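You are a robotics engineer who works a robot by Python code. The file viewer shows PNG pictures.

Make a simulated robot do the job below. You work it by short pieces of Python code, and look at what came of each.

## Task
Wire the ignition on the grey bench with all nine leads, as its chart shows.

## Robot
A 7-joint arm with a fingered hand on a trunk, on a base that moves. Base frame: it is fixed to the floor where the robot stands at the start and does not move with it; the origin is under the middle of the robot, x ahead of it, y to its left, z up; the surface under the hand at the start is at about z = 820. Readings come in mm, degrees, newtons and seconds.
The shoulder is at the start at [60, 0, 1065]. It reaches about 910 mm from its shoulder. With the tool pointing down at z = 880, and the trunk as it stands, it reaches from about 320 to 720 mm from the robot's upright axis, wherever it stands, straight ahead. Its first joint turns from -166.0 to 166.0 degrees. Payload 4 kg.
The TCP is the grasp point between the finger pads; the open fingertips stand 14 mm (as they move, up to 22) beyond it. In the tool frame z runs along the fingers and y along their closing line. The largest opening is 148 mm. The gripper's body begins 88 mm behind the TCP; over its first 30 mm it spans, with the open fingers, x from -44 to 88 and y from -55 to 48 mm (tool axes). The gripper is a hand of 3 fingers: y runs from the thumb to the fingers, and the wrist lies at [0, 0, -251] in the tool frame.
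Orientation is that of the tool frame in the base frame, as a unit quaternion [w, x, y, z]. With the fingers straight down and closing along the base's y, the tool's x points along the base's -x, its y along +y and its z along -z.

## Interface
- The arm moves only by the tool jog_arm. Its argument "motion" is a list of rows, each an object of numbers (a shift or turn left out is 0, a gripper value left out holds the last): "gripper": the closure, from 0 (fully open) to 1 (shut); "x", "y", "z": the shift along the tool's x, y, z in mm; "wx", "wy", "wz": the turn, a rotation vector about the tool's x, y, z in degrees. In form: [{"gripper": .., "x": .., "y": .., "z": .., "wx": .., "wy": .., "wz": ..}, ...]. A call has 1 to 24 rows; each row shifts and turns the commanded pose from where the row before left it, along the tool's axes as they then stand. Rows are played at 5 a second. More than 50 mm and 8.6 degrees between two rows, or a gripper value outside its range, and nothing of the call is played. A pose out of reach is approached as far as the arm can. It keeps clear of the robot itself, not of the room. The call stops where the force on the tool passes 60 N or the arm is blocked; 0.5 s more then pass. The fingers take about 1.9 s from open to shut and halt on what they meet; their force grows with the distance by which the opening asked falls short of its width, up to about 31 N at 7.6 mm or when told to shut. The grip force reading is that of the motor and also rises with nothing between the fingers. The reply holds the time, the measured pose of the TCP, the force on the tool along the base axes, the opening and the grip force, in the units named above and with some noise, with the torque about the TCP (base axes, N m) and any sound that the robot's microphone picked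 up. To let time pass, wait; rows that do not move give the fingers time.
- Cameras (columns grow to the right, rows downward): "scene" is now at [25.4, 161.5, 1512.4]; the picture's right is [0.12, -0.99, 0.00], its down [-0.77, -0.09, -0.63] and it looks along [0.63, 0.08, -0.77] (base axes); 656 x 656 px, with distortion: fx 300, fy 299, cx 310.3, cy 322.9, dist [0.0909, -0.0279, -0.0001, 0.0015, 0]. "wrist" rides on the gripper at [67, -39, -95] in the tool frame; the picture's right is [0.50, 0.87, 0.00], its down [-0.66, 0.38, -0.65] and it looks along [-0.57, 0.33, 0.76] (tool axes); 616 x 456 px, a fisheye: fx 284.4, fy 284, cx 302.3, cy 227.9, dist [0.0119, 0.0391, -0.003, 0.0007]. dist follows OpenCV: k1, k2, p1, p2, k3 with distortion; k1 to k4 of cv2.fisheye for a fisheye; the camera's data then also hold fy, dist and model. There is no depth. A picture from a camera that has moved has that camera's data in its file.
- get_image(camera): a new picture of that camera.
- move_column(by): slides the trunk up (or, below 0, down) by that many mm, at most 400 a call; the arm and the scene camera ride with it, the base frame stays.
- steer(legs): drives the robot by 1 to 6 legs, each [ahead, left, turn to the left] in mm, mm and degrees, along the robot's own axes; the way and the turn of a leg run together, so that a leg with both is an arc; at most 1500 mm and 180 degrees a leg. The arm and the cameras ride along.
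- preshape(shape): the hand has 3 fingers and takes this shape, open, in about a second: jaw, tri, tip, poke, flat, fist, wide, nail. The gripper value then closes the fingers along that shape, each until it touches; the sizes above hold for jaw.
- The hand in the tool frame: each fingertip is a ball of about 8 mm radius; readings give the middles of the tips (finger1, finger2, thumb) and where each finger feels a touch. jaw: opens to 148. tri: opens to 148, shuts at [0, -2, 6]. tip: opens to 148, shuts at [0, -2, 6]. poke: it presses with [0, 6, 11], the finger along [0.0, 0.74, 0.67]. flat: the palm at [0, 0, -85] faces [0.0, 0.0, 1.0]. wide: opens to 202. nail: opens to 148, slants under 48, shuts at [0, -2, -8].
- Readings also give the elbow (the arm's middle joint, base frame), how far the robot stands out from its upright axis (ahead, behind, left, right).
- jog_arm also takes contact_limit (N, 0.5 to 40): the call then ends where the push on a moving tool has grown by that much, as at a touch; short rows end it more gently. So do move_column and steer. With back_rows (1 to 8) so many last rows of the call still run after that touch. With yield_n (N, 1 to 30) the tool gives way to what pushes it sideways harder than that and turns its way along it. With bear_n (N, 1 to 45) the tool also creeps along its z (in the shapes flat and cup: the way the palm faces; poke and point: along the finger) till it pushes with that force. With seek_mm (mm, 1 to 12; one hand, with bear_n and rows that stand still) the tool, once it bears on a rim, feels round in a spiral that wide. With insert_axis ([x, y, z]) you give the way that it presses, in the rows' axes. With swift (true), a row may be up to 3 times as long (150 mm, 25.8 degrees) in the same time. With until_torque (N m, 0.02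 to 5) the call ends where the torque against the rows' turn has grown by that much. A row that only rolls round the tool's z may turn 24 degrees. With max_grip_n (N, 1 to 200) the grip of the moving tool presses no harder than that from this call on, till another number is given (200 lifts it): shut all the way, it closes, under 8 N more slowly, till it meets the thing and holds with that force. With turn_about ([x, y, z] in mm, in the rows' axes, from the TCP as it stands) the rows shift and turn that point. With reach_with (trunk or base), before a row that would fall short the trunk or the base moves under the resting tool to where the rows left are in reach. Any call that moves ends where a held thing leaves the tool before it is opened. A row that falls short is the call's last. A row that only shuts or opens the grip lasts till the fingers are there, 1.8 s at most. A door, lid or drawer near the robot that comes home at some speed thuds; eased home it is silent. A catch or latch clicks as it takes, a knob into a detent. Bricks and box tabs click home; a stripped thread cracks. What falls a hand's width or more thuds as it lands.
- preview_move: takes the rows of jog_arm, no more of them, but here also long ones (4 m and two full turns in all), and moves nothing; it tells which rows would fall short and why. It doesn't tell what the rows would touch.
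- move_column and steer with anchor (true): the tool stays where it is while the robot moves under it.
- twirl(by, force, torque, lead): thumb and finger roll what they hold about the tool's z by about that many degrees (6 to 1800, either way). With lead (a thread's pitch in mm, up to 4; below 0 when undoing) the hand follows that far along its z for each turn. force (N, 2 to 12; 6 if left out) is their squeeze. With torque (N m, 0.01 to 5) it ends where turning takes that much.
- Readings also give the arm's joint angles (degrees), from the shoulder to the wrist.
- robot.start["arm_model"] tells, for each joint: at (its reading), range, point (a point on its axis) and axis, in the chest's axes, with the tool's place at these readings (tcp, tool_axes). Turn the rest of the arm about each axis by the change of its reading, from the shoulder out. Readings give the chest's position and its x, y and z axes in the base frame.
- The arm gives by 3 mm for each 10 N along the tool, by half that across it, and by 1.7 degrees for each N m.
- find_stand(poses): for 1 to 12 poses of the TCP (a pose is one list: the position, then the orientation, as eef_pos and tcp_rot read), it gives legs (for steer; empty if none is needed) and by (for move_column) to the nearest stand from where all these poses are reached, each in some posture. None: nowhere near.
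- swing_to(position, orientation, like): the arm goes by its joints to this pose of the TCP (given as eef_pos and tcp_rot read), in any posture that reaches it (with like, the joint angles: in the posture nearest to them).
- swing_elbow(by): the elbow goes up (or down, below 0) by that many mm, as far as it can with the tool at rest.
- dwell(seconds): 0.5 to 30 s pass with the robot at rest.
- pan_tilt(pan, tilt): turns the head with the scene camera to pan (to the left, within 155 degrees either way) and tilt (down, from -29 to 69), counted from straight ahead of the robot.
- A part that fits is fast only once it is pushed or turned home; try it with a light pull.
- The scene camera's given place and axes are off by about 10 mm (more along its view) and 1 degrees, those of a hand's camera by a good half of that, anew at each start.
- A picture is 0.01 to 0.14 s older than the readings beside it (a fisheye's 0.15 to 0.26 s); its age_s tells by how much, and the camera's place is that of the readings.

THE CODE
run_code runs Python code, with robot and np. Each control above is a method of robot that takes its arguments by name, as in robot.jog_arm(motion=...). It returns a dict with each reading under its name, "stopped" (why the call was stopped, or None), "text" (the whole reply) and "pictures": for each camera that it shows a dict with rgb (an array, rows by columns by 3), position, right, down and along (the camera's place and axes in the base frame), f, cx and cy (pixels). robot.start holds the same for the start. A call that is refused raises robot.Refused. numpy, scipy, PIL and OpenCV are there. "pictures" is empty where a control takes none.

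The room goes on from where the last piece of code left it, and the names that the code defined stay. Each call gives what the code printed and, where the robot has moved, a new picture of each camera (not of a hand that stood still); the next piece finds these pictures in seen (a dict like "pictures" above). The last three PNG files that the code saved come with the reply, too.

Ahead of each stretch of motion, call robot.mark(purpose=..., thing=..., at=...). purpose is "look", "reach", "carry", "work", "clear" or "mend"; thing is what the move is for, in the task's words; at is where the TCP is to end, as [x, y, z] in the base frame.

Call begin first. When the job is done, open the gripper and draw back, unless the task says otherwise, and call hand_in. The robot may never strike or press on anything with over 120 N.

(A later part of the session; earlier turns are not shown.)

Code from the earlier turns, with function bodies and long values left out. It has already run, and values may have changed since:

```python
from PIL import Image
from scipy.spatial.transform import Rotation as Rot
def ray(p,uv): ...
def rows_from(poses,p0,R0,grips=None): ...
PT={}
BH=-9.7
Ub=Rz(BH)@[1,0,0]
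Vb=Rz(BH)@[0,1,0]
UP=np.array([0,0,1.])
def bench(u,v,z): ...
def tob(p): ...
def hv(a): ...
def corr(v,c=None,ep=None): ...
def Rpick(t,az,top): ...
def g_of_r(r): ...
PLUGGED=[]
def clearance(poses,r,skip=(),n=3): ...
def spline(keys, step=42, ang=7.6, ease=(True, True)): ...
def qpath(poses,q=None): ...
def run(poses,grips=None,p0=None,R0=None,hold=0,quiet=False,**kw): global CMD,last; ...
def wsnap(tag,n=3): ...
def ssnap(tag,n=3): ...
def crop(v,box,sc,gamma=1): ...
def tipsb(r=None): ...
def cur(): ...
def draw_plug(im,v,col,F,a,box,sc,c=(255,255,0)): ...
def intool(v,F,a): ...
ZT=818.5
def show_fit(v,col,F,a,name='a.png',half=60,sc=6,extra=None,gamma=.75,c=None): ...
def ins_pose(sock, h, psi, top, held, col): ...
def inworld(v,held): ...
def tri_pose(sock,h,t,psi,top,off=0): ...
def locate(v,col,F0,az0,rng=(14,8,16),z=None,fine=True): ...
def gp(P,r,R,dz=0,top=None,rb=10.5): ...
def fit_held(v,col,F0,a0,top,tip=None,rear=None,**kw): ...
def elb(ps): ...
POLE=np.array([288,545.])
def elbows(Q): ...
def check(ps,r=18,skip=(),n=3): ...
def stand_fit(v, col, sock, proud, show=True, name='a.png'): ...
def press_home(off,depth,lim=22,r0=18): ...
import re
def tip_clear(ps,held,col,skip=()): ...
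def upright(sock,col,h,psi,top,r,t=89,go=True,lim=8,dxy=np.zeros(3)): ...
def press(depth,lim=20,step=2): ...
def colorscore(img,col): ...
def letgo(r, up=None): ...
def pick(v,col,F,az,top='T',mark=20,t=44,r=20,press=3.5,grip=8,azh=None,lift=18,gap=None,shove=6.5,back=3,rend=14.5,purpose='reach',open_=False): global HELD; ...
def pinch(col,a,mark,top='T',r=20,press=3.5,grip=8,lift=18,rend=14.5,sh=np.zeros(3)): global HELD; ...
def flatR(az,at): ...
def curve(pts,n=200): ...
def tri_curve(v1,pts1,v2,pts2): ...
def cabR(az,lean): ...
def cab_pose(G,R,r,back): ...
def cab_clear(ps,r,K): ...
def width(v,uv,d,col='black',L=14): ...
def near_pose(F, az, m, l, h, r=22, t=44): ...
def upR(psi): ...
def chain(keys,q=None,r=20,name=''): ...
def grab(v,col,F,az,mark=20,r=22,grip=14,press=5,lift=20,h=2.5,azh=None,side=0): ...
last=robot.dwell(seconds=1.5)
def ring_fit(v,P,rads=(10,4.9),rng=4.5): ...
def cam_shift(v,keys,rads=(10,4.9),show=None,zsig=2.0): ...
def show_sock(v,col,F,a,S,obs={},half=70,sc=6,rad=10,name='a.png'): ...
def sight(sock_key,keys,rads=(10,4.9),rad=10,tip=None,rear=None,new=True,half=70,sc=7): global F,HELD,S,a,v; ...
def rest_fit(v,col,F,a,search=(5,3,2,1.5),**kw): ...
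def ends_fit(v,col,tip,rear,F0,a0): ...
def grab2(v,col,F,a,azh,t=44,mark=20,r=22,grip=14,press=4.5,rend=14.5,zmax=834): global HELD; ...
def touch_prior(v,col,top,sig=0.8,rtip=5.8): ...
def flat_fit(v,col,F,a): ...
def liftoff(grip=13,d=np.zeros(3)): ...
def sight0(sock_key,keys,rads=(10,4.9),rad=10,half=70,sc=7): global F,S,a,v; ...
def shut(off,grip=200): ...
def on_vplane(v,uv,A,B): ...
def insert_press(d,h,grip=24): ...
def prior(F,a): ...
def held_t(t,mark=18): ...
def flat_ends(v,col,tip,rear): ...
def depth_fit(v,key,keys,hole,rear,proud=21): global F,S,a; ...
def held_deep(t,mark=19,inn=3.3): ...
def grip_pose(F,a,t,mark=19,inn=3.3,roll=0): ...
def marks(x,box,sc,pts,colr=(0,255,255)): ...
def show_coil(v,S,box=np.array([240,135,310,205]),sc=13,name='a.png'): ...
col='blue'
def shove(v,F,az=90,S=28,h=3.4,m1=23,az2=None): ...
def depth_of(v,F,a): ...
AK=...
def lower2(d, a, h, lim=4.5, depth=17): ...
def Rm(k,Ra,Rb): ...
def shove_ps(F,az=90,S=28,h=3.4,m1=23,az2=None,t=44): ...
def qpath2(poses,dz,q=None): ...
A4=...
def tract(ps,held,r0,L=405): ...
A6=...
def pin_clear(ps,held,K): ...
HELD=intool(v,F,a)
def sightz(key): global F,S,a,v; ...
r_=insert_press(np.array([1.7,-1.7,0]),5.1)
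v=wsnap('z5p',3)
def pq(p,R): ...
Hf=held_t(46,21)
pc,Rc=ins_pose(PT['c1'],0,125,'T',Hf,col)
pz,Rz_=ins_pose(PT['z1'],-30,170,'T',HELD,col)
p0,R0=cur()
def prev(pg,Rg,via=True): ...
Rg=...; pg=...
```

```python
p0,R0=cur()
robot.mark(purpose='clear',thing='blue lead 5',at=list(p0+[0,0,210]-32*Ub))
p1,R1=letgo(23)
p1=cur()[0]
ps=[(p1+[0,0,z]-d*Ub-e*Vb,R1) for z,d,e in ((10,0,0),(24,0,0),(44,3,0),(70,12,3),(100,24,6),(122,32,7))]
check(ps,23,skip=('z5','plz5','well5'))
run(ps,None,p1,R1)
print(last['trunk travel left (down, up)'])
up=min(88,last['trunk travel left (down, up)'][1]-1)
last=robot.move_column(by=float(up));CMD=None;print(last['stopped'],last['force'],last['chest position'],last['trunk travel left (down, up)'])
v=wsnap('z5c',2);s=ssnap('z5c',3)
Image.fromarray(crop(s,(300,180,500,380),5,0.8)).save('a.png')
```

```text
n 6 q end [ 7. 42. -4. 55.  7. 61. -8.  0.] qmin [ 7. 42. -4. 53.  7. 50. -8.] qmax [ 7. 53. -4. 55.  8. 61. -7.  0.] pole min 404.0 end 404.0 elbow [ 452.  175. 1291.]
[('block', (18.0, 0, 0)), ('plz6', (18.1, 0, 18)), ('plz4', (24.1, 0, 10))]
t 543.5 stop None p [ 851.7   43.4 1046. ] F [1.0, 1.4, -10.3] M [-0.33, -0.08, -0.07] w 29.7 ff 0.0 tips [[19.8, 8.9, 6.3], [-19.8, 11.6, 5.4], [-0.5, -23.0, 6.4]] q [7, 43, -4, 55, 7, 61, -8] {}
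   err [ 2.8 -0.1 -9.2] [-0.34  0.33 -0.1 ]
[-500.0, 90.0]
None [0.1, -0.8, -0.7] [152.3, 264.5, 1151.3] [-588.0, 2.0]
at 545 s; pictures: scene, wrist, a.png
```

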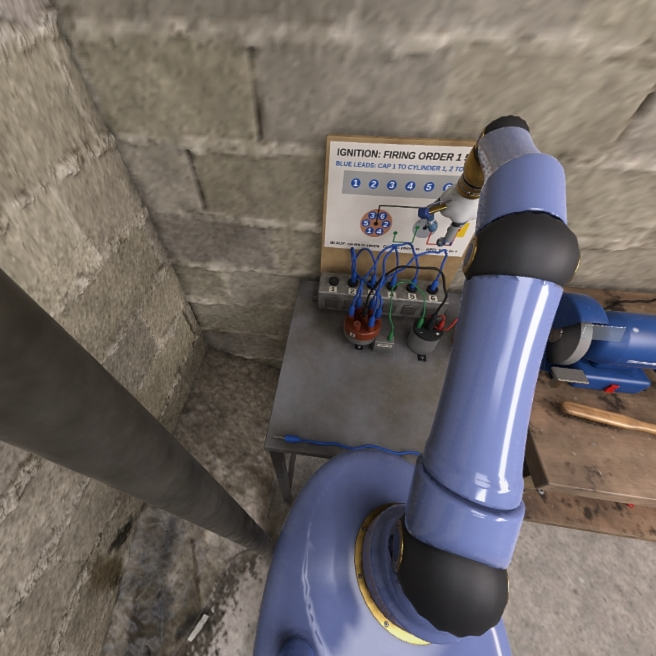

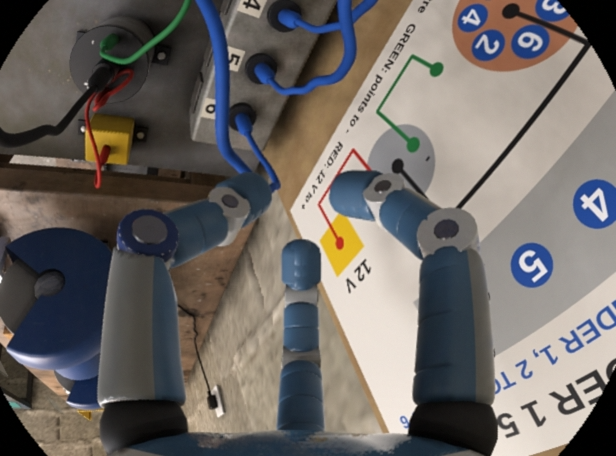

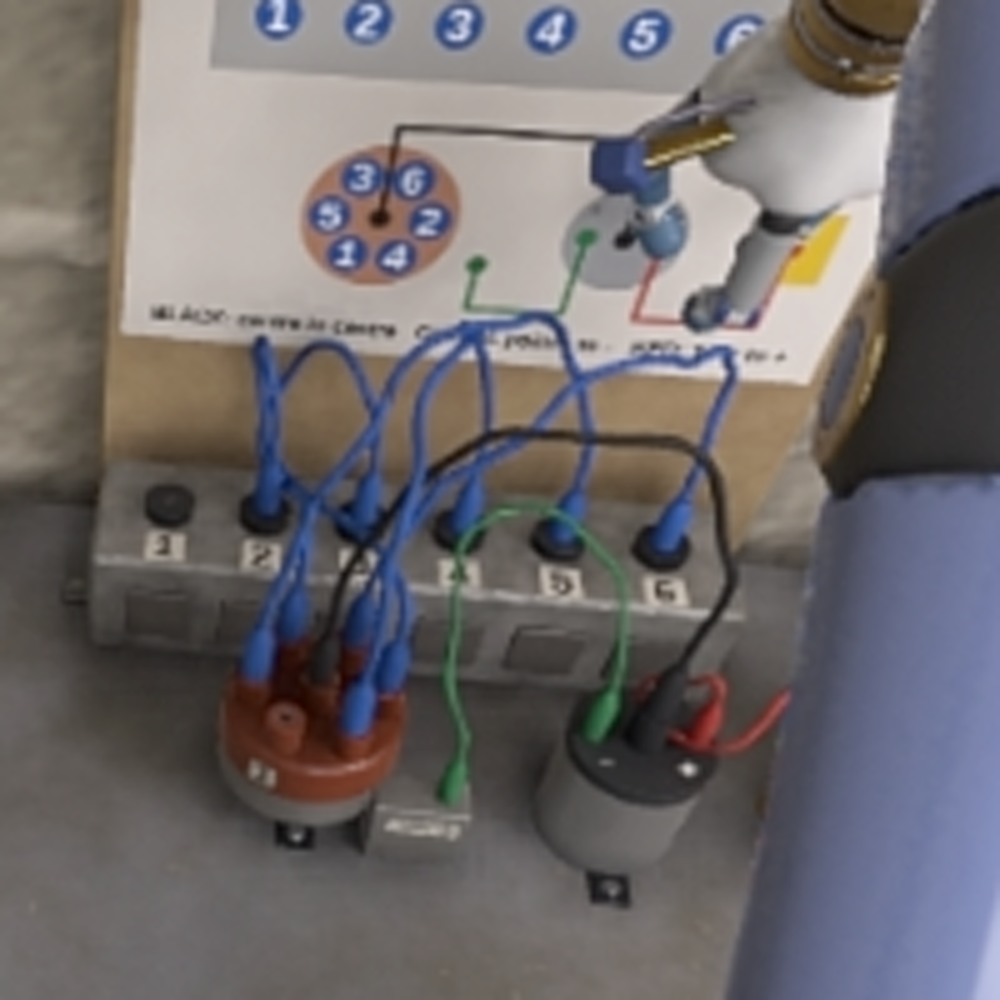

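```python
print(last['text'][:700])
def seat_overlay(vw,keys,name,box,sc,cols=None,sh=np.zeros(3)):
    im=crop(vw,box,sc,.6)
    for k in keys:
        c='black' if k in('c0','coil') else 'blue'
        draw_plug(im,vw,c,PT[k]+sh,-UP,box,sc)
    Image.fromarray(im).save(name)
seat_overlay(v,['z4','z5','z6'],'a.png',(210,0,350,150),7)
Image.fromarray(crop(v,(210,0,350,150),7,.5)).save('b.png')
s=ssnap('z5c',6)
Image.fromarray(crop(s,(338,290,398,350),16,.7)).save('c.png')
```

```text
clock: 545.1
eef_pos: [850.7, 42.6, 1137.2]
tcp_rot: [0.14, 0.775, 0.603, 0.125]
force: [0.1, -0.8, -0.7]
moment: [0.01, 0.02, 0.0]
gripper_width: 30.8
finger_force: 0.0
shape: jaw
fingertips: [[19.6, 11.9, 6.0], [-19.8, 11.6, 5.4], [-0.5, -23.0, 6.4]]
joint angles: [7.6, 43.0, -4.5, 54.0, 7.6, 61.9, -8.2]
elbow: [454.7, 174.5, 1373.9]
trunk travel left (down, up): [-588.0, 2.0]
robot x, y, heading: [156.2, 264.4, -9.8]
stands out: [757.0, 340.0, 336.0, 316.0]
chest position: [152.3, 264.5, 1151.3]
chest axes: [[0.9855, -0.1696, -0.0002], [0.1696, 0.9855, -0.0001], [0.0002, 0.0, 1.0]]
head pan, tilt: [6.9, 50.7]
at 545 s; pictures: a.png, b.png, c.png
```

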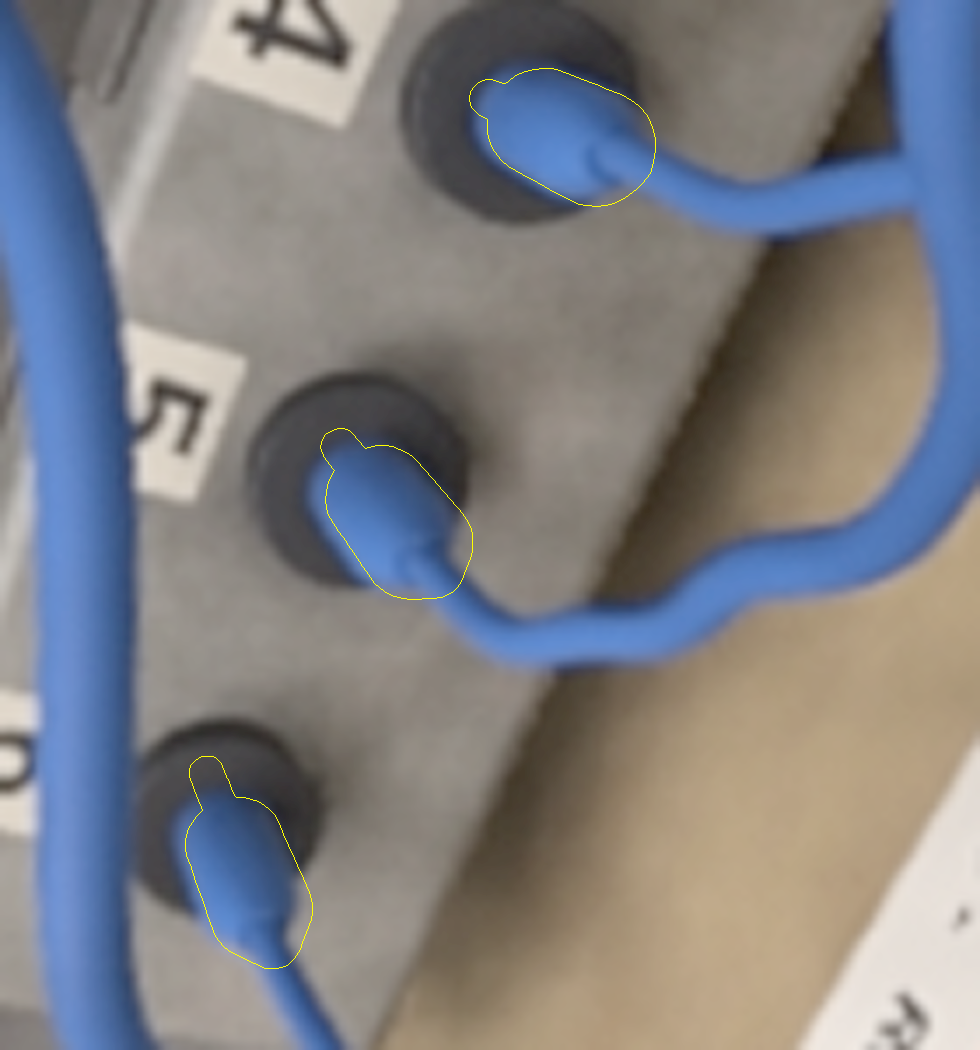

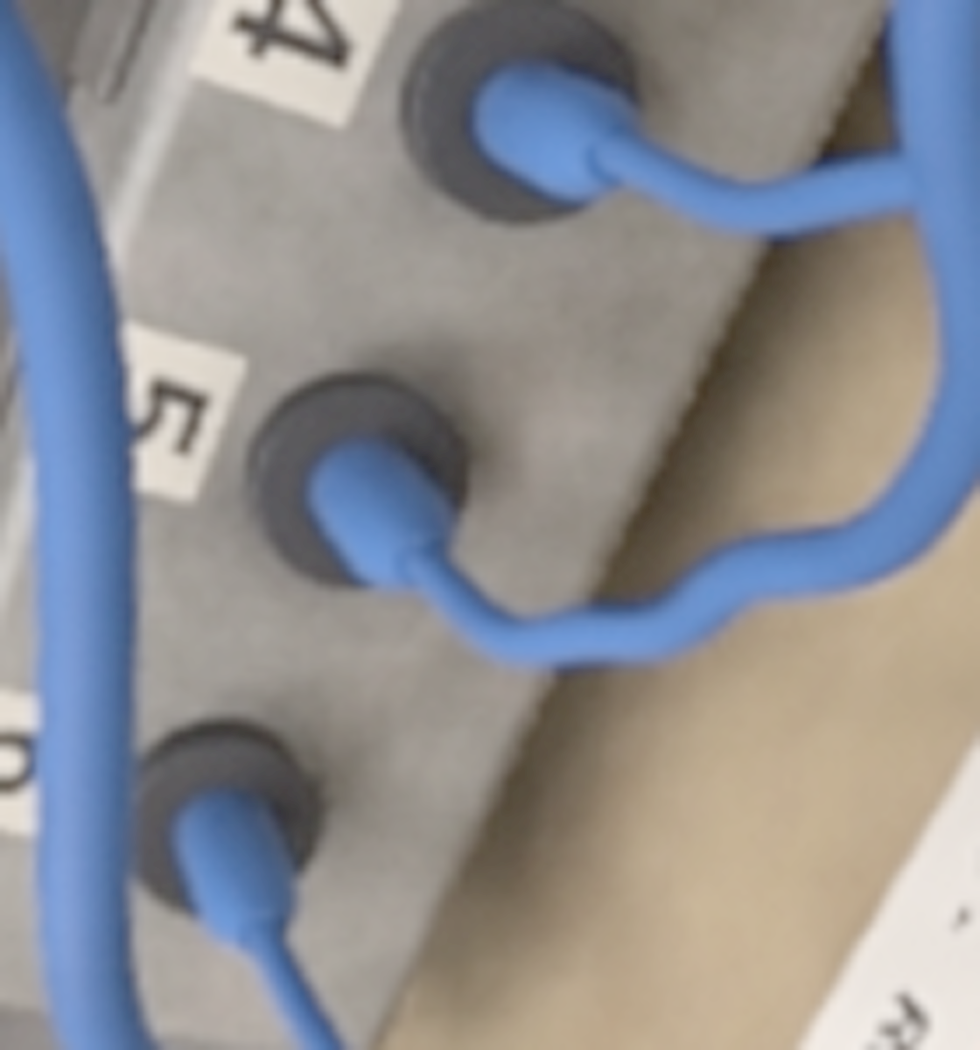

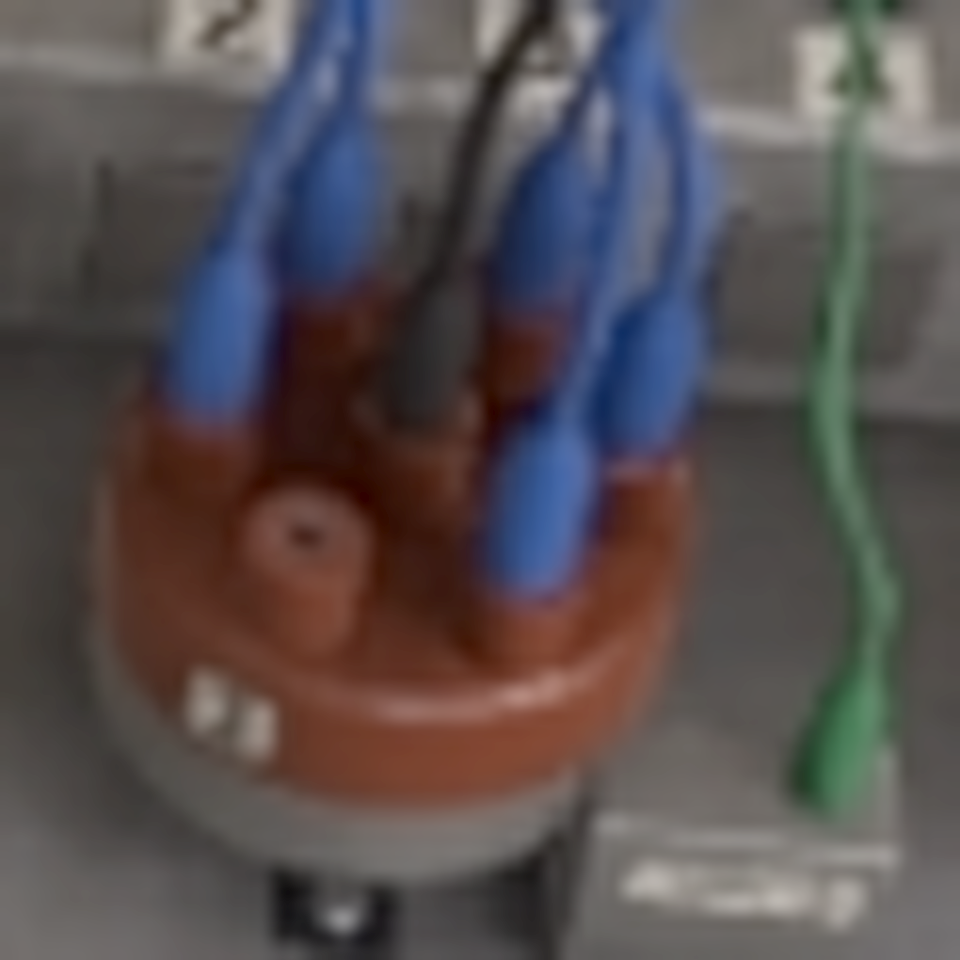

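```python
F1_,a1_,az1_=locate(s,'blue',bench(20,245,ZT+8),90,rng=(10,6,8))
F1_=bench(18,246.5,ZT+8)
p0,R0=cur();print(tob(p0))
A5=np.array([bench(361,109,960),bench(368,102,1010),bench(400,75,1075),bench(450,25,1110),bench(495,-40,1100),bench(512,-72,1030),bench(512,-79,950)])
Rh=Rpick(44,BH+103,'T');ph=gp(F1_-22.5*Vb+3*Ub,22,Rh,18,'T')
keys=[(p0,R0),(bench(440,-75,1168),R0),(bench(335,-25,1172),Rm(.2,R0,Rh)),(bench(190,110,1040),Rm(.62,R0,Rh)),(ph+[0,0,60]+42*Ub-20*Vb,Rm(.93,R0,Rh)),(ph,Rh)]
ps=spline(keys,step=46,ang=8.0);check(ps,22);Q=qpath(ps);print(Q[:,[3,7]].round(1).T)
for nm,K in (('A6',A6),('AK',AK),('A4',A4),('A5',A5)): print(nm,cab_clear(ps,22,K)[:9])
for az_ in (94,95,96,97,98):
    Rg=Rpick(44,BH+az_,'T');print(az_,qpath([(gp(F1_-22.5*Vb,22,Rg,h_,'T'),Rg) for h_ in (4.5,0,-5)],Q[-1,:7])[:,[3,4,5,7]].round(1).tolist())
print(re.sub(r'\[\[.*\]\]','',robot.preview_move(motion=rows_from(ps+[(gp(F1_-22.5*Vb,22,Rpick(44,BH+96,'T'),4.5,'T'),Rpick(44,BH+96,'T'))],p0,R0,None))['text']))
```

```text
locate blue score 0.92 (52, 0.41) F [ 19.6 245.3 826.5] az 90.3 pitch -0.1
[ 477.14  -88.75 1136.8 ]
n 17 q end [  5.  46.  15. 144.  94.  33. -14.   0.] qmin [ -4.  16.  -7.  57.   7.  33. -14.] qmax [  7.  46.  15. 144.  94.  68.  31.   0.] pole min 313.0 end 394.0 elbow [ 473.  197. 1359.]
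[('table', (20.5, 16, 8)), ('board', (91.5, 0, 12)), ('plc4', (130.5, 8, 8))]
[[ 57.4  66.3  73.3  79.7  84.8  90.7  96.9 102.9 108.6 114.4 120.4 126.2 131.7 136.6 140.6 143.  143.5]
 [  0.    0.    0.    0.    0.    0.    0.    0.    0.    0.    0.    0.    0.    0.1   0.1   0.1   0. ]]
A6 [39.0, 63.0, 74.0, 93.0, 112.0, 124.0, 135.0, 143.0, 149.0]
AK [63.0, 51.0, 43.0, 54.0, 67.0, 80.0, 94.0, 101.0, 109.0]
A4 [110.0, 113.0, 107.0, 100.0, 95.0, 87.0, 84.0, 89.0, 91.0]
A5 [51.0, 69.0, 86.0, 104.0, 117.0, 120.0, 121.0, 121.0, 120.0]
94 [[143.5, 104.8, 35.0, 13.4], [147.0, 114.7, 37.5, 0.0], [146.5, 115.3, 37.8, 0.1]]
95 [[146.9, 112.8, 35.3, 0.2], [146.5, 113.3, 35.6, 0.1], [146.0, 113.9, 36.0, 0.1]]
96 [[146.4, 110.9, 34.9, 0.1], [146.0, 111.5, 35.2, 0.1], [145.5, 112.1, 35.5, 0.1]]
97 [[145.9, 109.0, 34.6, 0.1], [145.5, 109.6, 34.8, 0.1], [145.0, 110.2, 35.1, 0.1]]
98 [[145.4, 107.1, 34.2, 0.1], [145.0, 107.7, 34.4, 0.1], [144.6, 108.4, 34.7, 0.1]]
every row is in reach
fingertips at the last pose, as now bent (base frame):
at 545 s; pictures: scene, wrist
```

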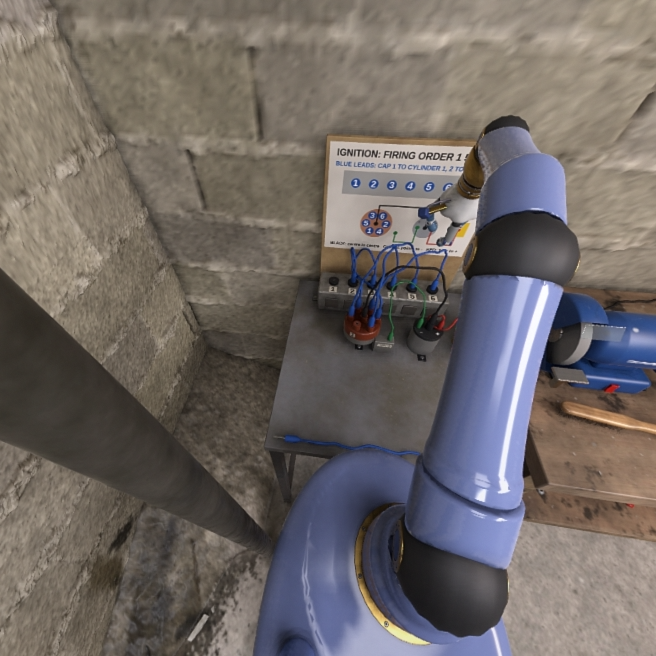

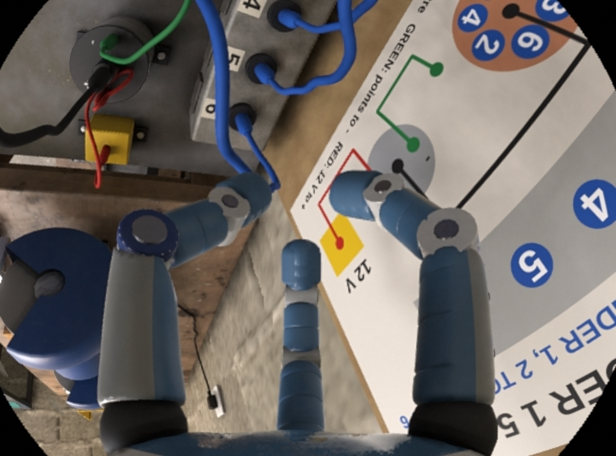

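```python
robot.mark(purpose='reach',thing='blue lead 1, left plug',at=list(ph))
run(ps,[g_of_r(23)]*3+[g_of_r(22)]*(len(ps)-3),p0,R0,hold=2)
v=wsnap('l1',3);F,a,az=locate(v,col,F1_,90,rng=(8,8,8));F,a,az=flat_fit(v,col,F,a);show_fit(v,col,F,a,half=90,sc=5);print(tipsb())
```

```text
t 549.2 stop None p [449.3 431.  863.6] F [-0.5, 0.5, -0.4] M [-0.03, -0.01, 0.0] w 28.5 ff 0.1 tips [[19.3, 10.7, 5.2], [-19.3, 11.1, 5.3], [0.3, -22.2, 6.2]] q [4, 45, 15, 145, 94, 33, -13] {'mean force': [0.42, -0.07, -0.42]}
   err [-4.4 -0.6  4.6] [-0.11  0.27  0.15]
locate blue score 0.88 (61, 0.24) F [ 21.1 246.8 826.5] az 89.6 pitch -0.6
(63, 0.25) [ 21.4 246.7 826.5] 90.2
box (np.int64(244), np.int64(91), np.int64(424), np.int64(271)) sc 5
[array([ 35.6, 226.7, 852.3]), array([ -1.9, 217.7, 852.2]), array([ 11.7, 246.1, 874.5])]
at 549 s; pictures: scene, wrist, a.png
```

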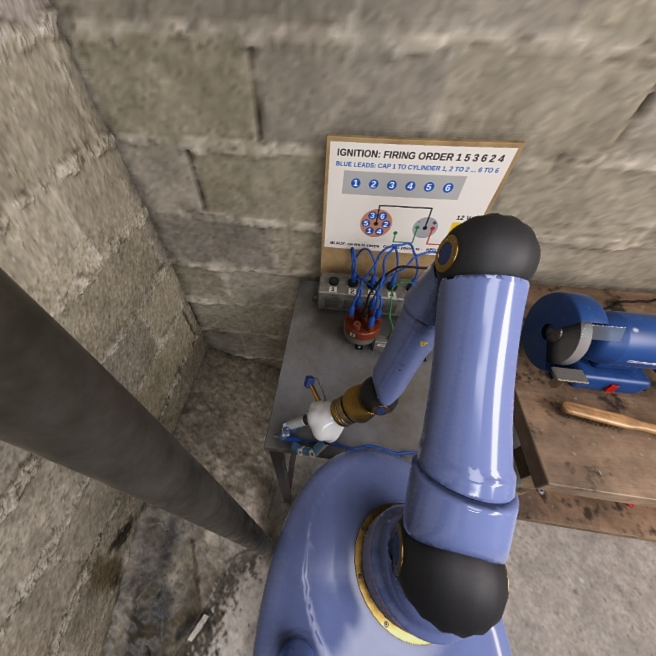

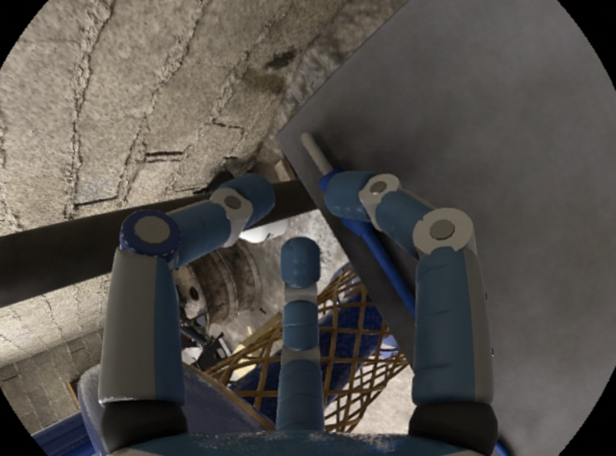

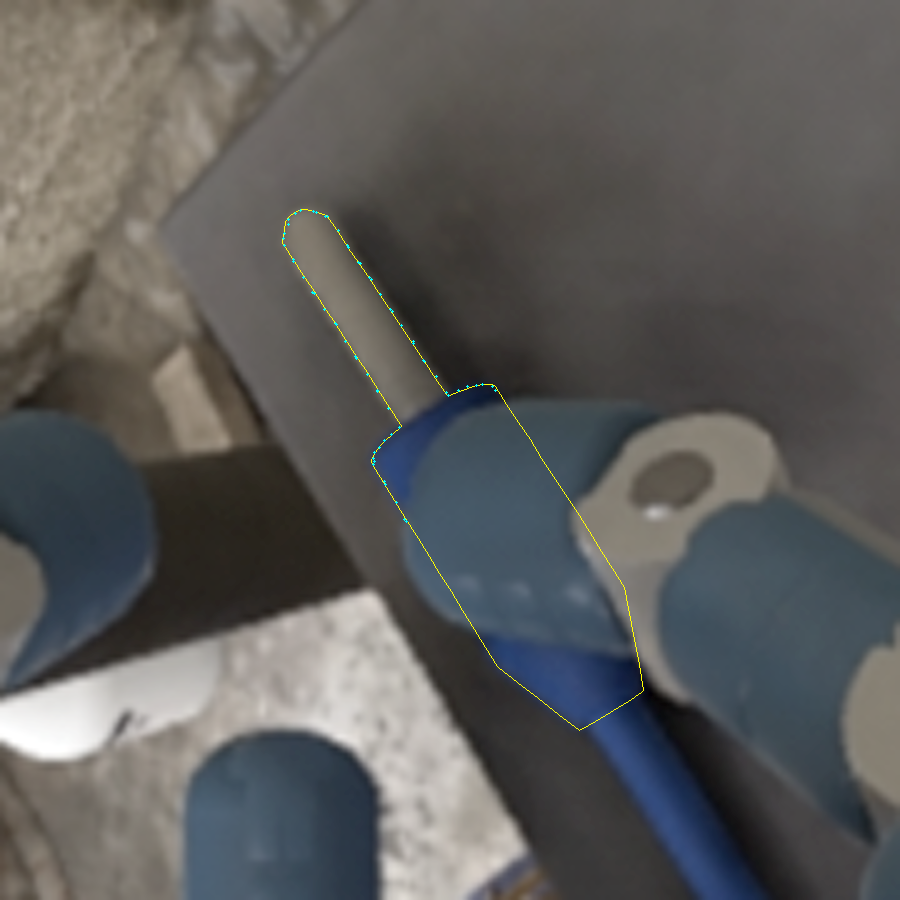

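```python
C=F-22.5*a
ps=[(gp(C+1.0*Ub,22,Rpick(44,BH+az_,'T'),h_,'T'),Rpick(44,BH+az_,'T')) for az_,h_ in ((101,17),(99,10),(97,4.5))]
print(qpath(ps)[:,[3,7]].round(1).T)
robot.mark(purpose='reach',thing='blue lead 1, left plug',at=list(ps[-1][0]))
run(ps,None,v['tcp'],v['R'],hold=1)
v=wsnap('l1b',3);F,a,az=flat_fit(v,col,F,a);show_fit(v,col,F,a,half=90,sc=5);print(tipsb())
```

```text
[[144.2 144.7 145.2]
 [  0.    0.    0. ]]
t 550.2 stop None p [458.1 432.4 845.7] F [-0.5, 0.5, 0.0] M [0.01, -0.01, -0.01] w 28.5 ff 0.2 tips [[19.3, 10.7, 5.2], [-19.3, 11.1, 5.3], [0.3, -22.2, 6.2]] q [4, 50, 14, 145, 107, 36, -24] {}
   err [2.5 0.8 0.3] [ 0.32 -0.11  0.22]
(85, 0.38) [ 20.2 248.5 826.6] 89.3
box (np.int64(213), np.int64(110), np.int64(393), np.int64(290)) sc 5
[array([ 44. , 227.6, 834.6]), array([  5.7, 222.5, 834.2]), array([ 22. , 249.2, 856.8])]
at 550 s; pictures: scene, wrist, a.png
```

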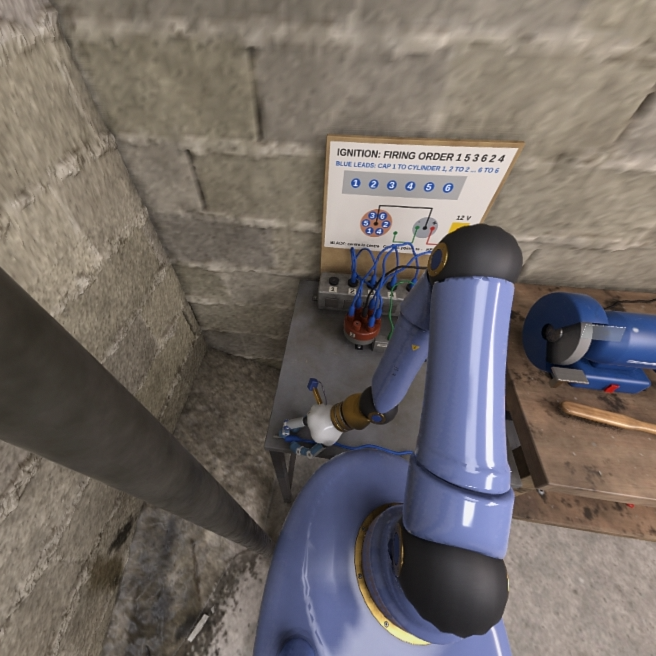

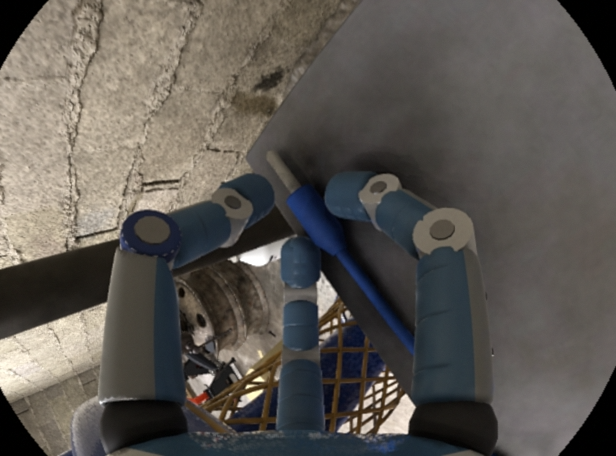

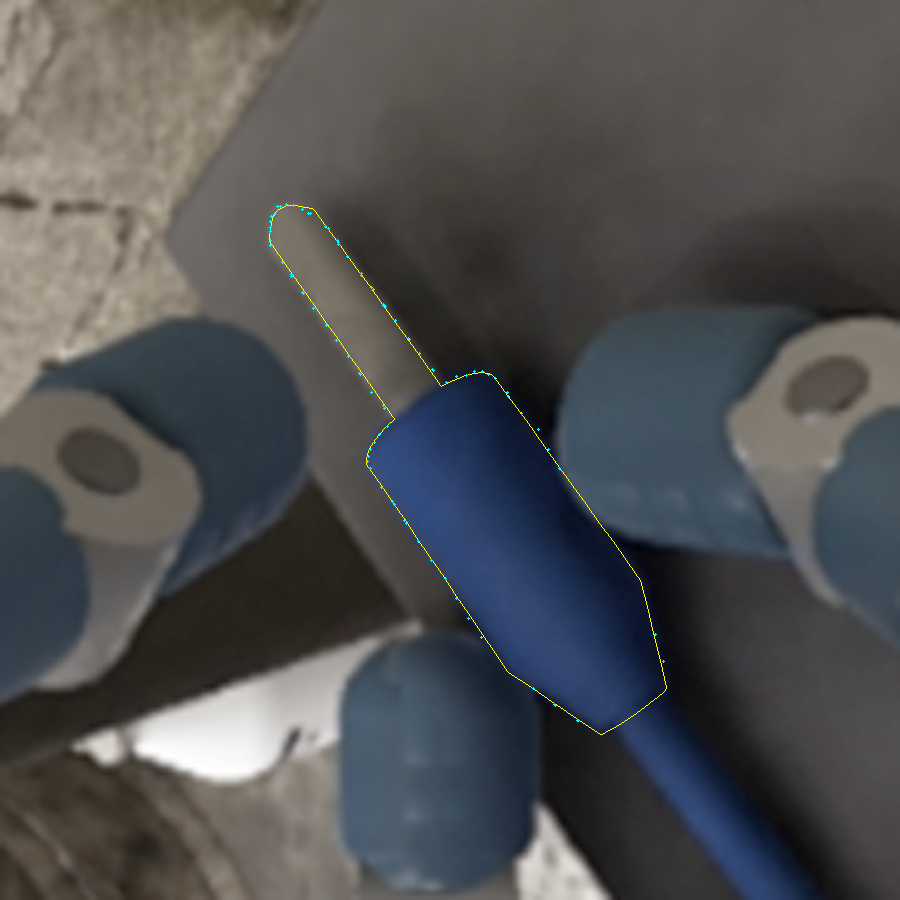

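```python
w=grab2(v,col,F+2.5*Ub,a,97,mark=22.5,grip=13,press=5.5,zmax=831.8)
print(last['joint angles'])
Image.fromarray(crop(w,(220,130,380,290),6,.5)).save('b.png')
```

```text
touch True [0.6, -0.6, 2.4] [[15.3, 12.8, 15.4], [-14.7, 12.8, 14.6], None] [array([ 41.2, 227.7, 829.3]), array([  3.6, 222.2, 830.3]), array([ 20. , 248.3, 851.3])]
shut [-0.7, 0.2, 2.5] 12.7 [[8.4, 3.3, 4.3], [-7.3, 4.8, 3.1], [1.0, -10.4, 8.7]] [array([ 35.4, 229.6, 829.8]), array([  9.2, 224.7, 828.9]), array([ 21. , 238.8, 841.7])]
box (np.int64(212), np.int64(118), np.int64(372), np.int64(278)) sc 5
[2.9, 51.8, 12.8, 144.3, 109.9, 36.4, -26.3]
at 553 s; pictures: scene, wrist, a.png, b.png
```

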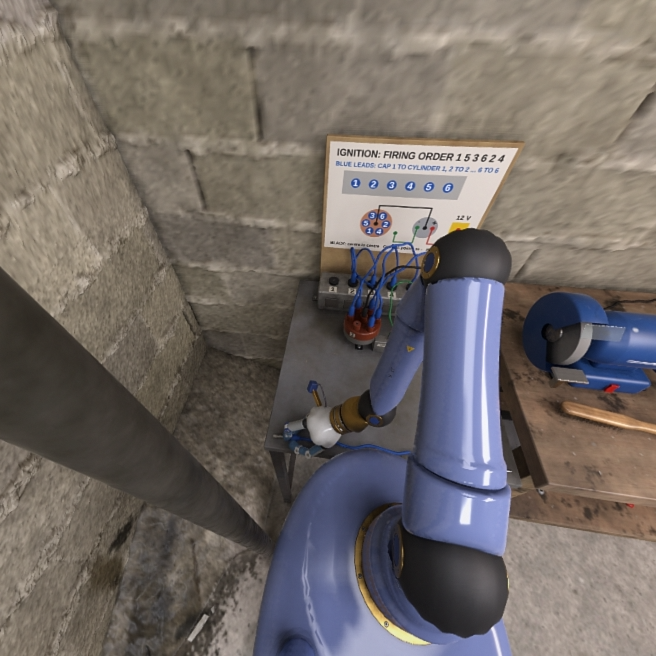

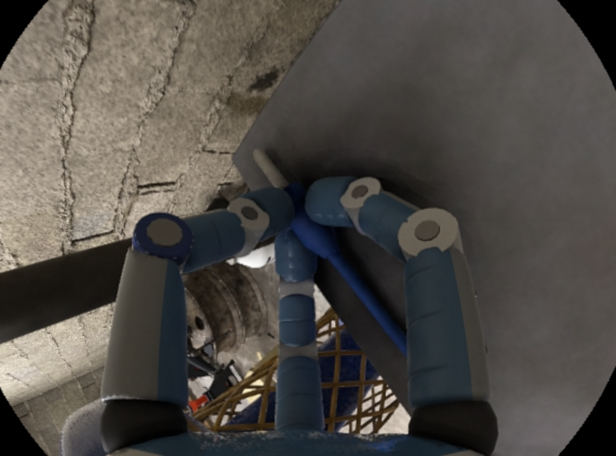

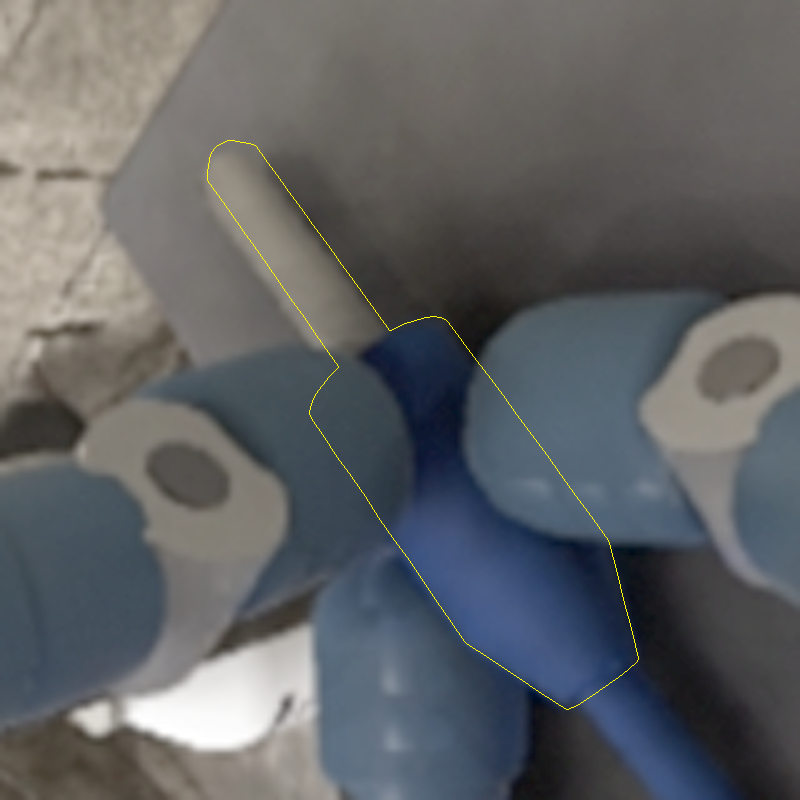

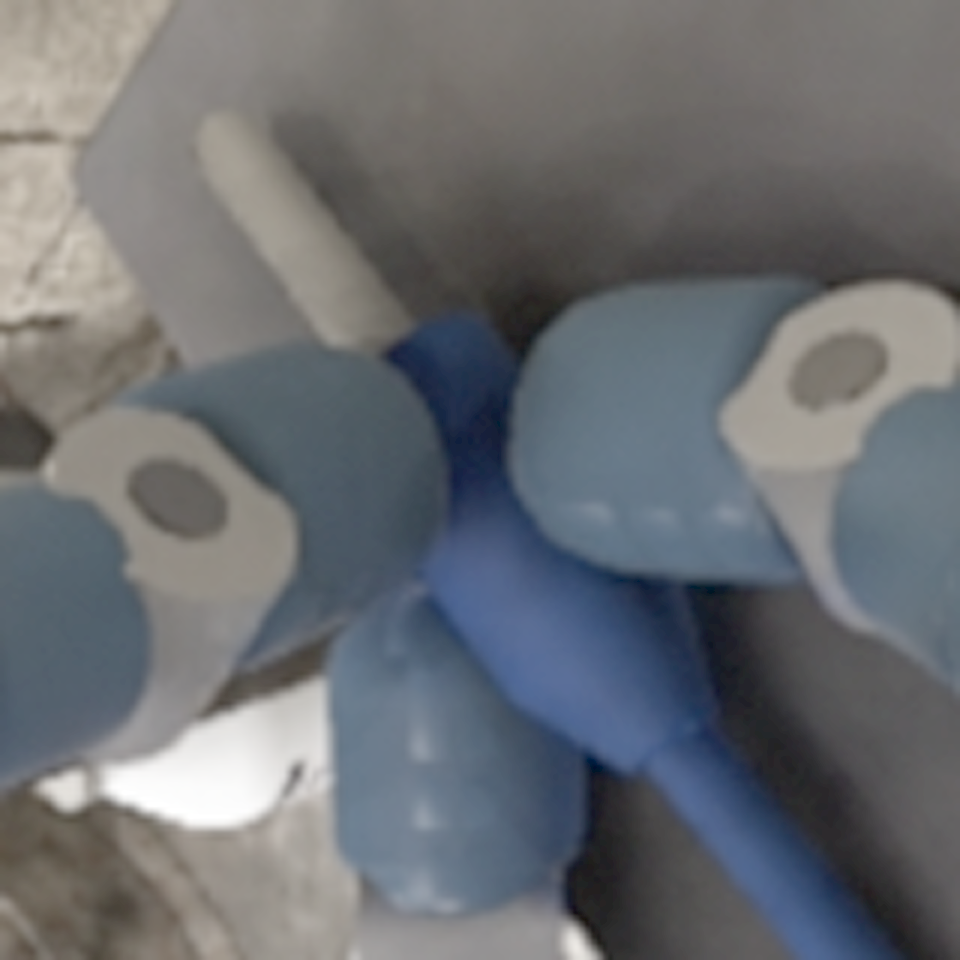

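```python
robot.mark(purpose='carry',thing='blue lead 1 to cap tower 1',at=list(PT['c1']+[0,0,60]))
w=liftoff(13,28*Ub)
v=w;F,a=fit_held(v,col,*inworld(v,HELD),'T',search=(4,3,2,1.5));print(depth_of(v,F,a))
show_fit(v,col,F,a,half=80,sc=6,gamma=.5,c=np.array([300,210]))
```

```text
t 554.4 stop None p [483.7 426.8 865.3] F [0.9, -0.4, -0.5] M [0.02, 0.0, 0.0] w 20.1 ff 12.5 tips [[12.7, 5.4, 4.2], [-13.7, 5.6, 2.1], [0.2, -10.3, 3.0]] q [6, 45, 16, 142, 97, 33, -10] {'touch': [[6.8, 4.4, 4.2], [-6.5, 5.2, 3.2], [0.6, -6.6, 7.3]]}
   err [0.6 0.2 0.8] [ 0.04 -0.05 -0.  ]
box (np.int64(210), np.int64(121), np.int64(370), np.int64(281)) sc 5
(61, 0.34) F_tool [ 1.  -8.  18.6] t 47.2 skew -4.8 marks [18.6, 22.5, 9.9] dist [13.3, 12.9, 12.2]
-0.5
box (np.int64(220), np.int64(130), np.int64(380), np.int64(290)) sc 6
at 554 s; pictures: scene, wrist, a.png
```

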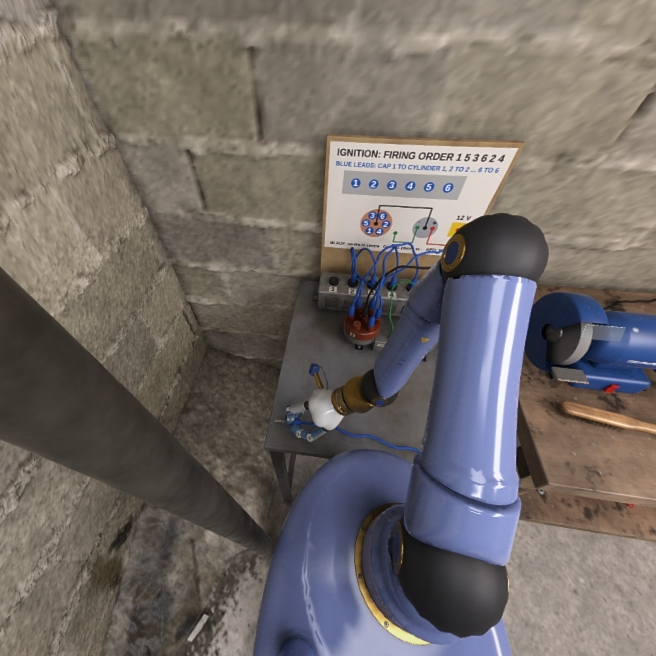

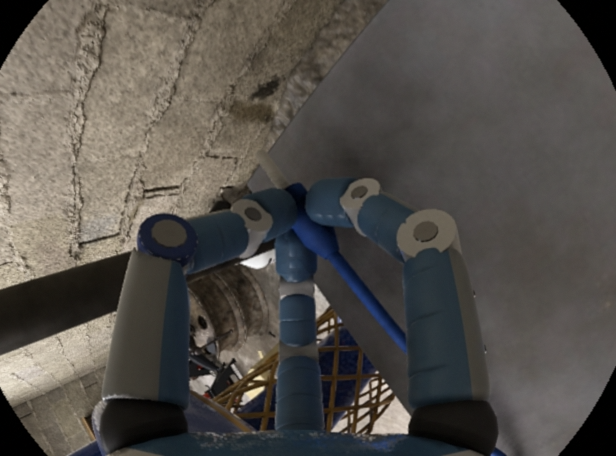

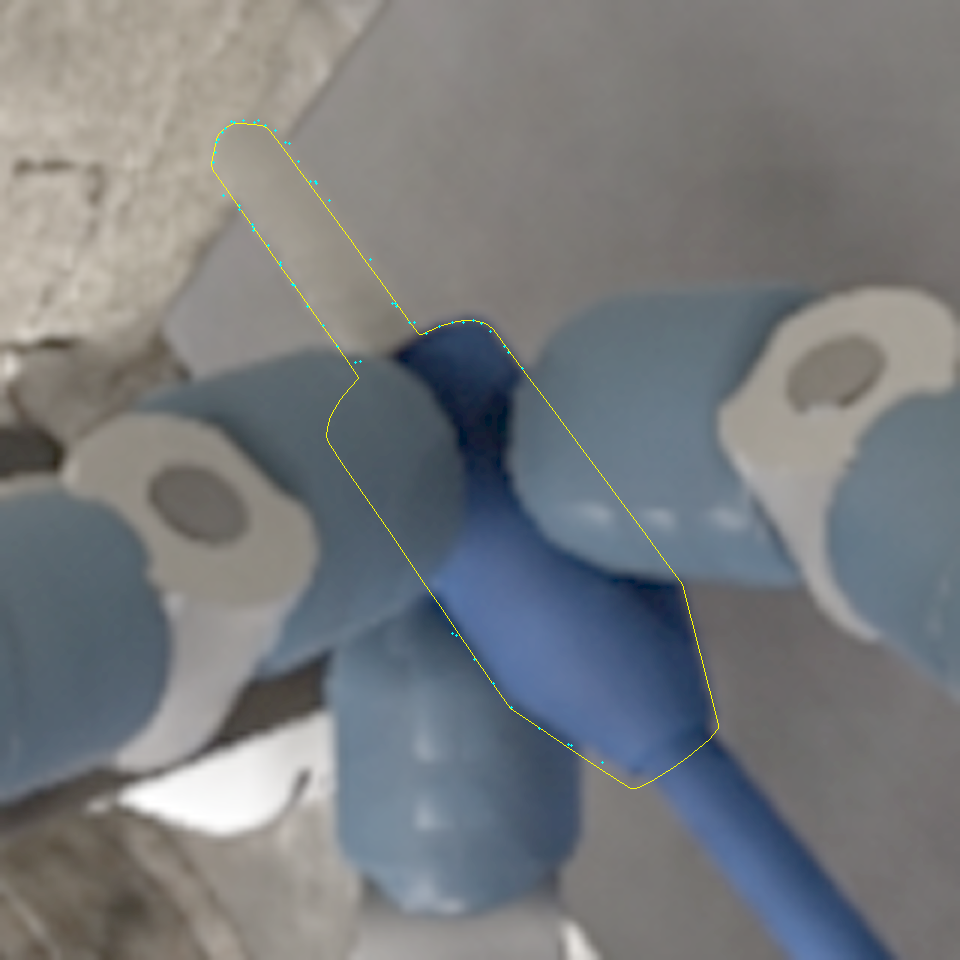

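```python
HELD=intool(v,F,a);p0,R0=CMD
for psi in (120,130,140,150):
    pb,Rb=ins_pose(PT['c1'],-12,psi,'T',HELD,col);print(psi,clearance([(pb,Rb)],14,skip=('twc1',)),[cab_clear([(pb,Rb)],20,K) for K in (A5,A4,AK)])
for psi in (110,118,126,170,178):
    pu,Ru=tri_pose(PT['c1'],38,78,psi,'T');pd,Rd_=tri_pose(PT['c1'],18,78,psi,'T');print('up',psi,clearance([(pu,Ru)],20,skip=('twc1',)),clearance([(pd,Rd_)],13,skip=('twc1',)),clearance([(pd,Rd_)],21,skip=('twc1',),n=1))
psi=136
p1,R1=ins_pose(PT['c1'],12,psi,'T',HELD,col)
Rd=Rpick(44,BH+72,'T')
keys=[(p0,R0),(bench(140,240,882),Rpick(44,BH+87,'T')),(bench(240,255,897),Rpick(44,BH+77,'T')),(bench(312,262,917),Rd),(bench(318,238,962),Rm(.2,Rd,R1)),(bench(312,168,998),Rm(.6,Rd,R1)),(p1+[0,0,8]-12*Ub+13*Vb,Rm(.95,Rd,R1)),(p1,R1)]
ps=spline(keys,step=42,ang=7.8);check(ps,14);print(qpath(ps)[:,[3,7]].round(0).T)
print(tip_clear(ps,HELD,col));T_=tract(ps,HELD,(20,-209));print(T_[::2].round(0).T,np.linalg.norm(T_[-1,:2]-tob(PT['c1'])[:2]))
for nm,K in (('AK',AK),('A4',A4),('A5',A5)): print(nm,cab_clear(ps,14,K))
```

```text
120 [('plc5', (5.2, 0, 9)), ('plc0', (15.2, 0, 8)), ('plc4', (16.2, 0, 16))] [[4.0], [21.0], [20.0]]
130 [('plc5', (6.3, 0, 9)), ('plc4', (14.5, 0, 16)), ('plc0', (17.4, 0, 8))] [[7.0], [18.0], [24.0]]
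140 [('plc5', (8.1, 0, 9)), ('plc4', (13.1, 0, 16)), ('plc0', (19.6, 0, 8))] [[10.0], [16.0], [27.0]]
150 [('plc5', (9.4, 0, 8)), ('plc4', (12.0, 0, 16)), ('plc0', (20.6, 0, 16))] [[12.0], [14.0], [28.0]]
up 110 [('plc0', (5.2, 0, 8)), ('plc5', (9.6, 0, 8)), ('plc4', (11.1, 0, 16))] [('plc5', (4.4, 0, 10)), ('plc0', (6.2, 0, 10)), ('plc4', (12.2, 0, 17))] [('plc0', (2.0, 0, 9))]
up 118 [('plc5', (7.2, 0, 8)), ('plc0', (7.3, 0, 8)), ('plc4', (8.7, 0, 16))] [('plc5', (2.4, 0, 10)), ('plc0', (8.6, 0, 9)), ('plc4', (10.0, 0, 17))] [('plc5', (1.3, 0, 10))]
up 126 [('plc5', (5.1, 0, 8)), ('plc4', (6.6, 0, 16)), ('plc0', (9.7, 0, 8))] [('plc5', (1.0, 0, 10)), ('plc4', (7.4, 0, 18)), ('plc0', (10.8, 0, 9))] [('plc5', (-1.1, 0, 9))]
up 170 [('plc5', (4.6, 0, 8)), ('plc4', (6.0, 0, 16)), ('plc0', (9.6, 0, 16))] [('plc4', (1.5, 0, 18)), ('plc5', (5.7, 0, 10)), ('plc0', (10.7, 0, 17))] [('plc4', (-0.6, 0, 18))]
up 178 [('plc5', (6.6, 0, 8)), ('plc0', (7.2, 0, 16)), ('plc4', (8.0, 0, 16))] [('plc4', (2.8, 0, 18)), ('plc5', (7.8, 0, 9)), ('plc0', (8.6, 0, 17))] [('plc4', (1.1, 0, 18))]
n 22 q end [-62.  46. -45. 106. -23.  30.  91.   0.] qmin [-62.  34. -45.  96. -23.  30.  -6.] qmax [  6.  47.  17. 140.  96.  42.  91.   0.] pole min 144.0 end 144.0 elbow [ 390.  443. 1368.]
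[('plc5', (21.2, 21, 8)), ('plc4', (25.6, 21, 16)), ('plc0', (27.7, 21, 8))]
[[140. 136. 131. 125. 120. 113. 106. 104. 102. 100.  98.  97.  96.  96.  97.  98.  99. 100. 102. 104. 107. 106.]
 [  0.   0.   0.   0.   0.   0.   0.   0.   0.   0.   0.   0.   0.   0.   0.   0.   0.   0.   0.   0.   0.   0.]]
[(12.0, 'twc1', 21), (29.3, 'plc5', 21), (29.7, 'plc0', 21)]
[[  22.   29.   46.   73.   76.   76.   76.   76.   76.   76.   76.]
 [-188. -161. -123.  -81.  -76.  -76.  -76.  -76.  -76.  -76.  -76.]
 [ 403.  402.  400.  397.  387.  374.  356.  337.  322.  310.  299.]] 302.5003633244089
AK [231.0, 200.0, 172.0, 148.0, 126.0, 100.0, 76.0, 81.0, 91.0, 97.0, 101.0, 105.0, 102.0, 100.0, 97.0, 91.0, 82.0, 74.0, 65.0, 54.0, 41.0, 27.0]
A4 [202.0, 177.0, 152.0, 127.0, 103.0, 79.0, 57.0, 63.0, 77.0, 89.0, 92.0, 96.0, 97.0, 99.0, 98.0, 90.0, 83.0, 74.0, 63.0, 51.0, 35.0, 22.0]
A5 [215.0, 182.0, 151.0, 123.0, 100.0, 85.0, 63.0, 63.0, 68.0, 71.0, 72.0, 70.0, 68.0, 67.0, 65.0, 60.0, 52.0, 46.0, 39.0, 33.0, 27.0, 16.0]
at 554 s; pictures: none, as the robot has not moved
```

```python
q=corr(s);o=q['position'];print(o.round(0))
# pole edges in the scene picture (trunk raised)
for e in ([(20,285),(100,365),(200,470)],[(20,410),(100,455),(200,515)]):
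    print([round(float(np.degrees(np.arctan2(*ray(q,np.array(p,float))[1::-1]))),1) for p in e])
print(np.degrees(np.arctan2(*(POLE-o[:2])[::-1])),np.linalg.norm(POLE-o[:2]))
def mk(psi,ext=(312,262),azd=72):
    p1,R1=ins_pose(PT['c1'],12,psi,'T',HELD,col);Rd=Rpick(44,BH+azd,'T');th=hv(BH+psi+10)
    keys=[(p0,R0),(bench(140,240,882),Rpick(44,BH+87,'T')),(bench(240,255,897),Rpick(44,BH+77,'T')),(bench(ext[0],ext[1],917),Rd),(bench(ext[0]+6,ext[1]-24,962),Rm(.2,Rd,R1)),(bench(316,168,998),Rm(.6,Rd,R1)),(p1+[0,0,8]+17*th,Rm(.95,Rd,R1)),(p1,R1)]
    return spline(keys,step=42,ang=7.8)
for psi in (95,105,112,120,136,150,165):
    ps=mk(psi);Q=qpath(ps);E=elbows(Q);print(psi,Q[-1].round(0),np.linalg.norm(E[:,:2]-POLE,axis=1).min().round(0),E[-1].round(0))
```

```text
[ 204.  408. 1587.]
[48.8, 49.1, 50.6]
[62.6, 62.7, 63.8]
58.35857726589571 160.90780653995463
95 [-46.  59. -37.  72.  -9.  73. 108.   0.] 217.0 [ 467.  418. 1301.]
105 [-51.  55. -38.  81. -13.  63. 104.   0.] 195.0 [ 447.  428. 1321.]
112 [-53.  52. -39.  87. -15.  56. 101.   0.] 181.0 [ 433.  433. 1335.]
120 [-56.  50. -41.  94. -18.  47.  98.   0.] 167.0 [ 417.  438. 1348.]
136 [-62.  46. -45. 106. -23.  30.  91.   0.] 144.0 [ 390.  443. 1368.]
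150 [-66.  44. -51. 116. -24.  14.  81.   0.] 130.0 [ 372.  446. 1379.]
165 [-66.  41. -54. 123. -20.  -2.  62.   0.] 135.0 [ 367.  435. 1392.]
at 554 s; pictures: none, as the robot has not moved
```

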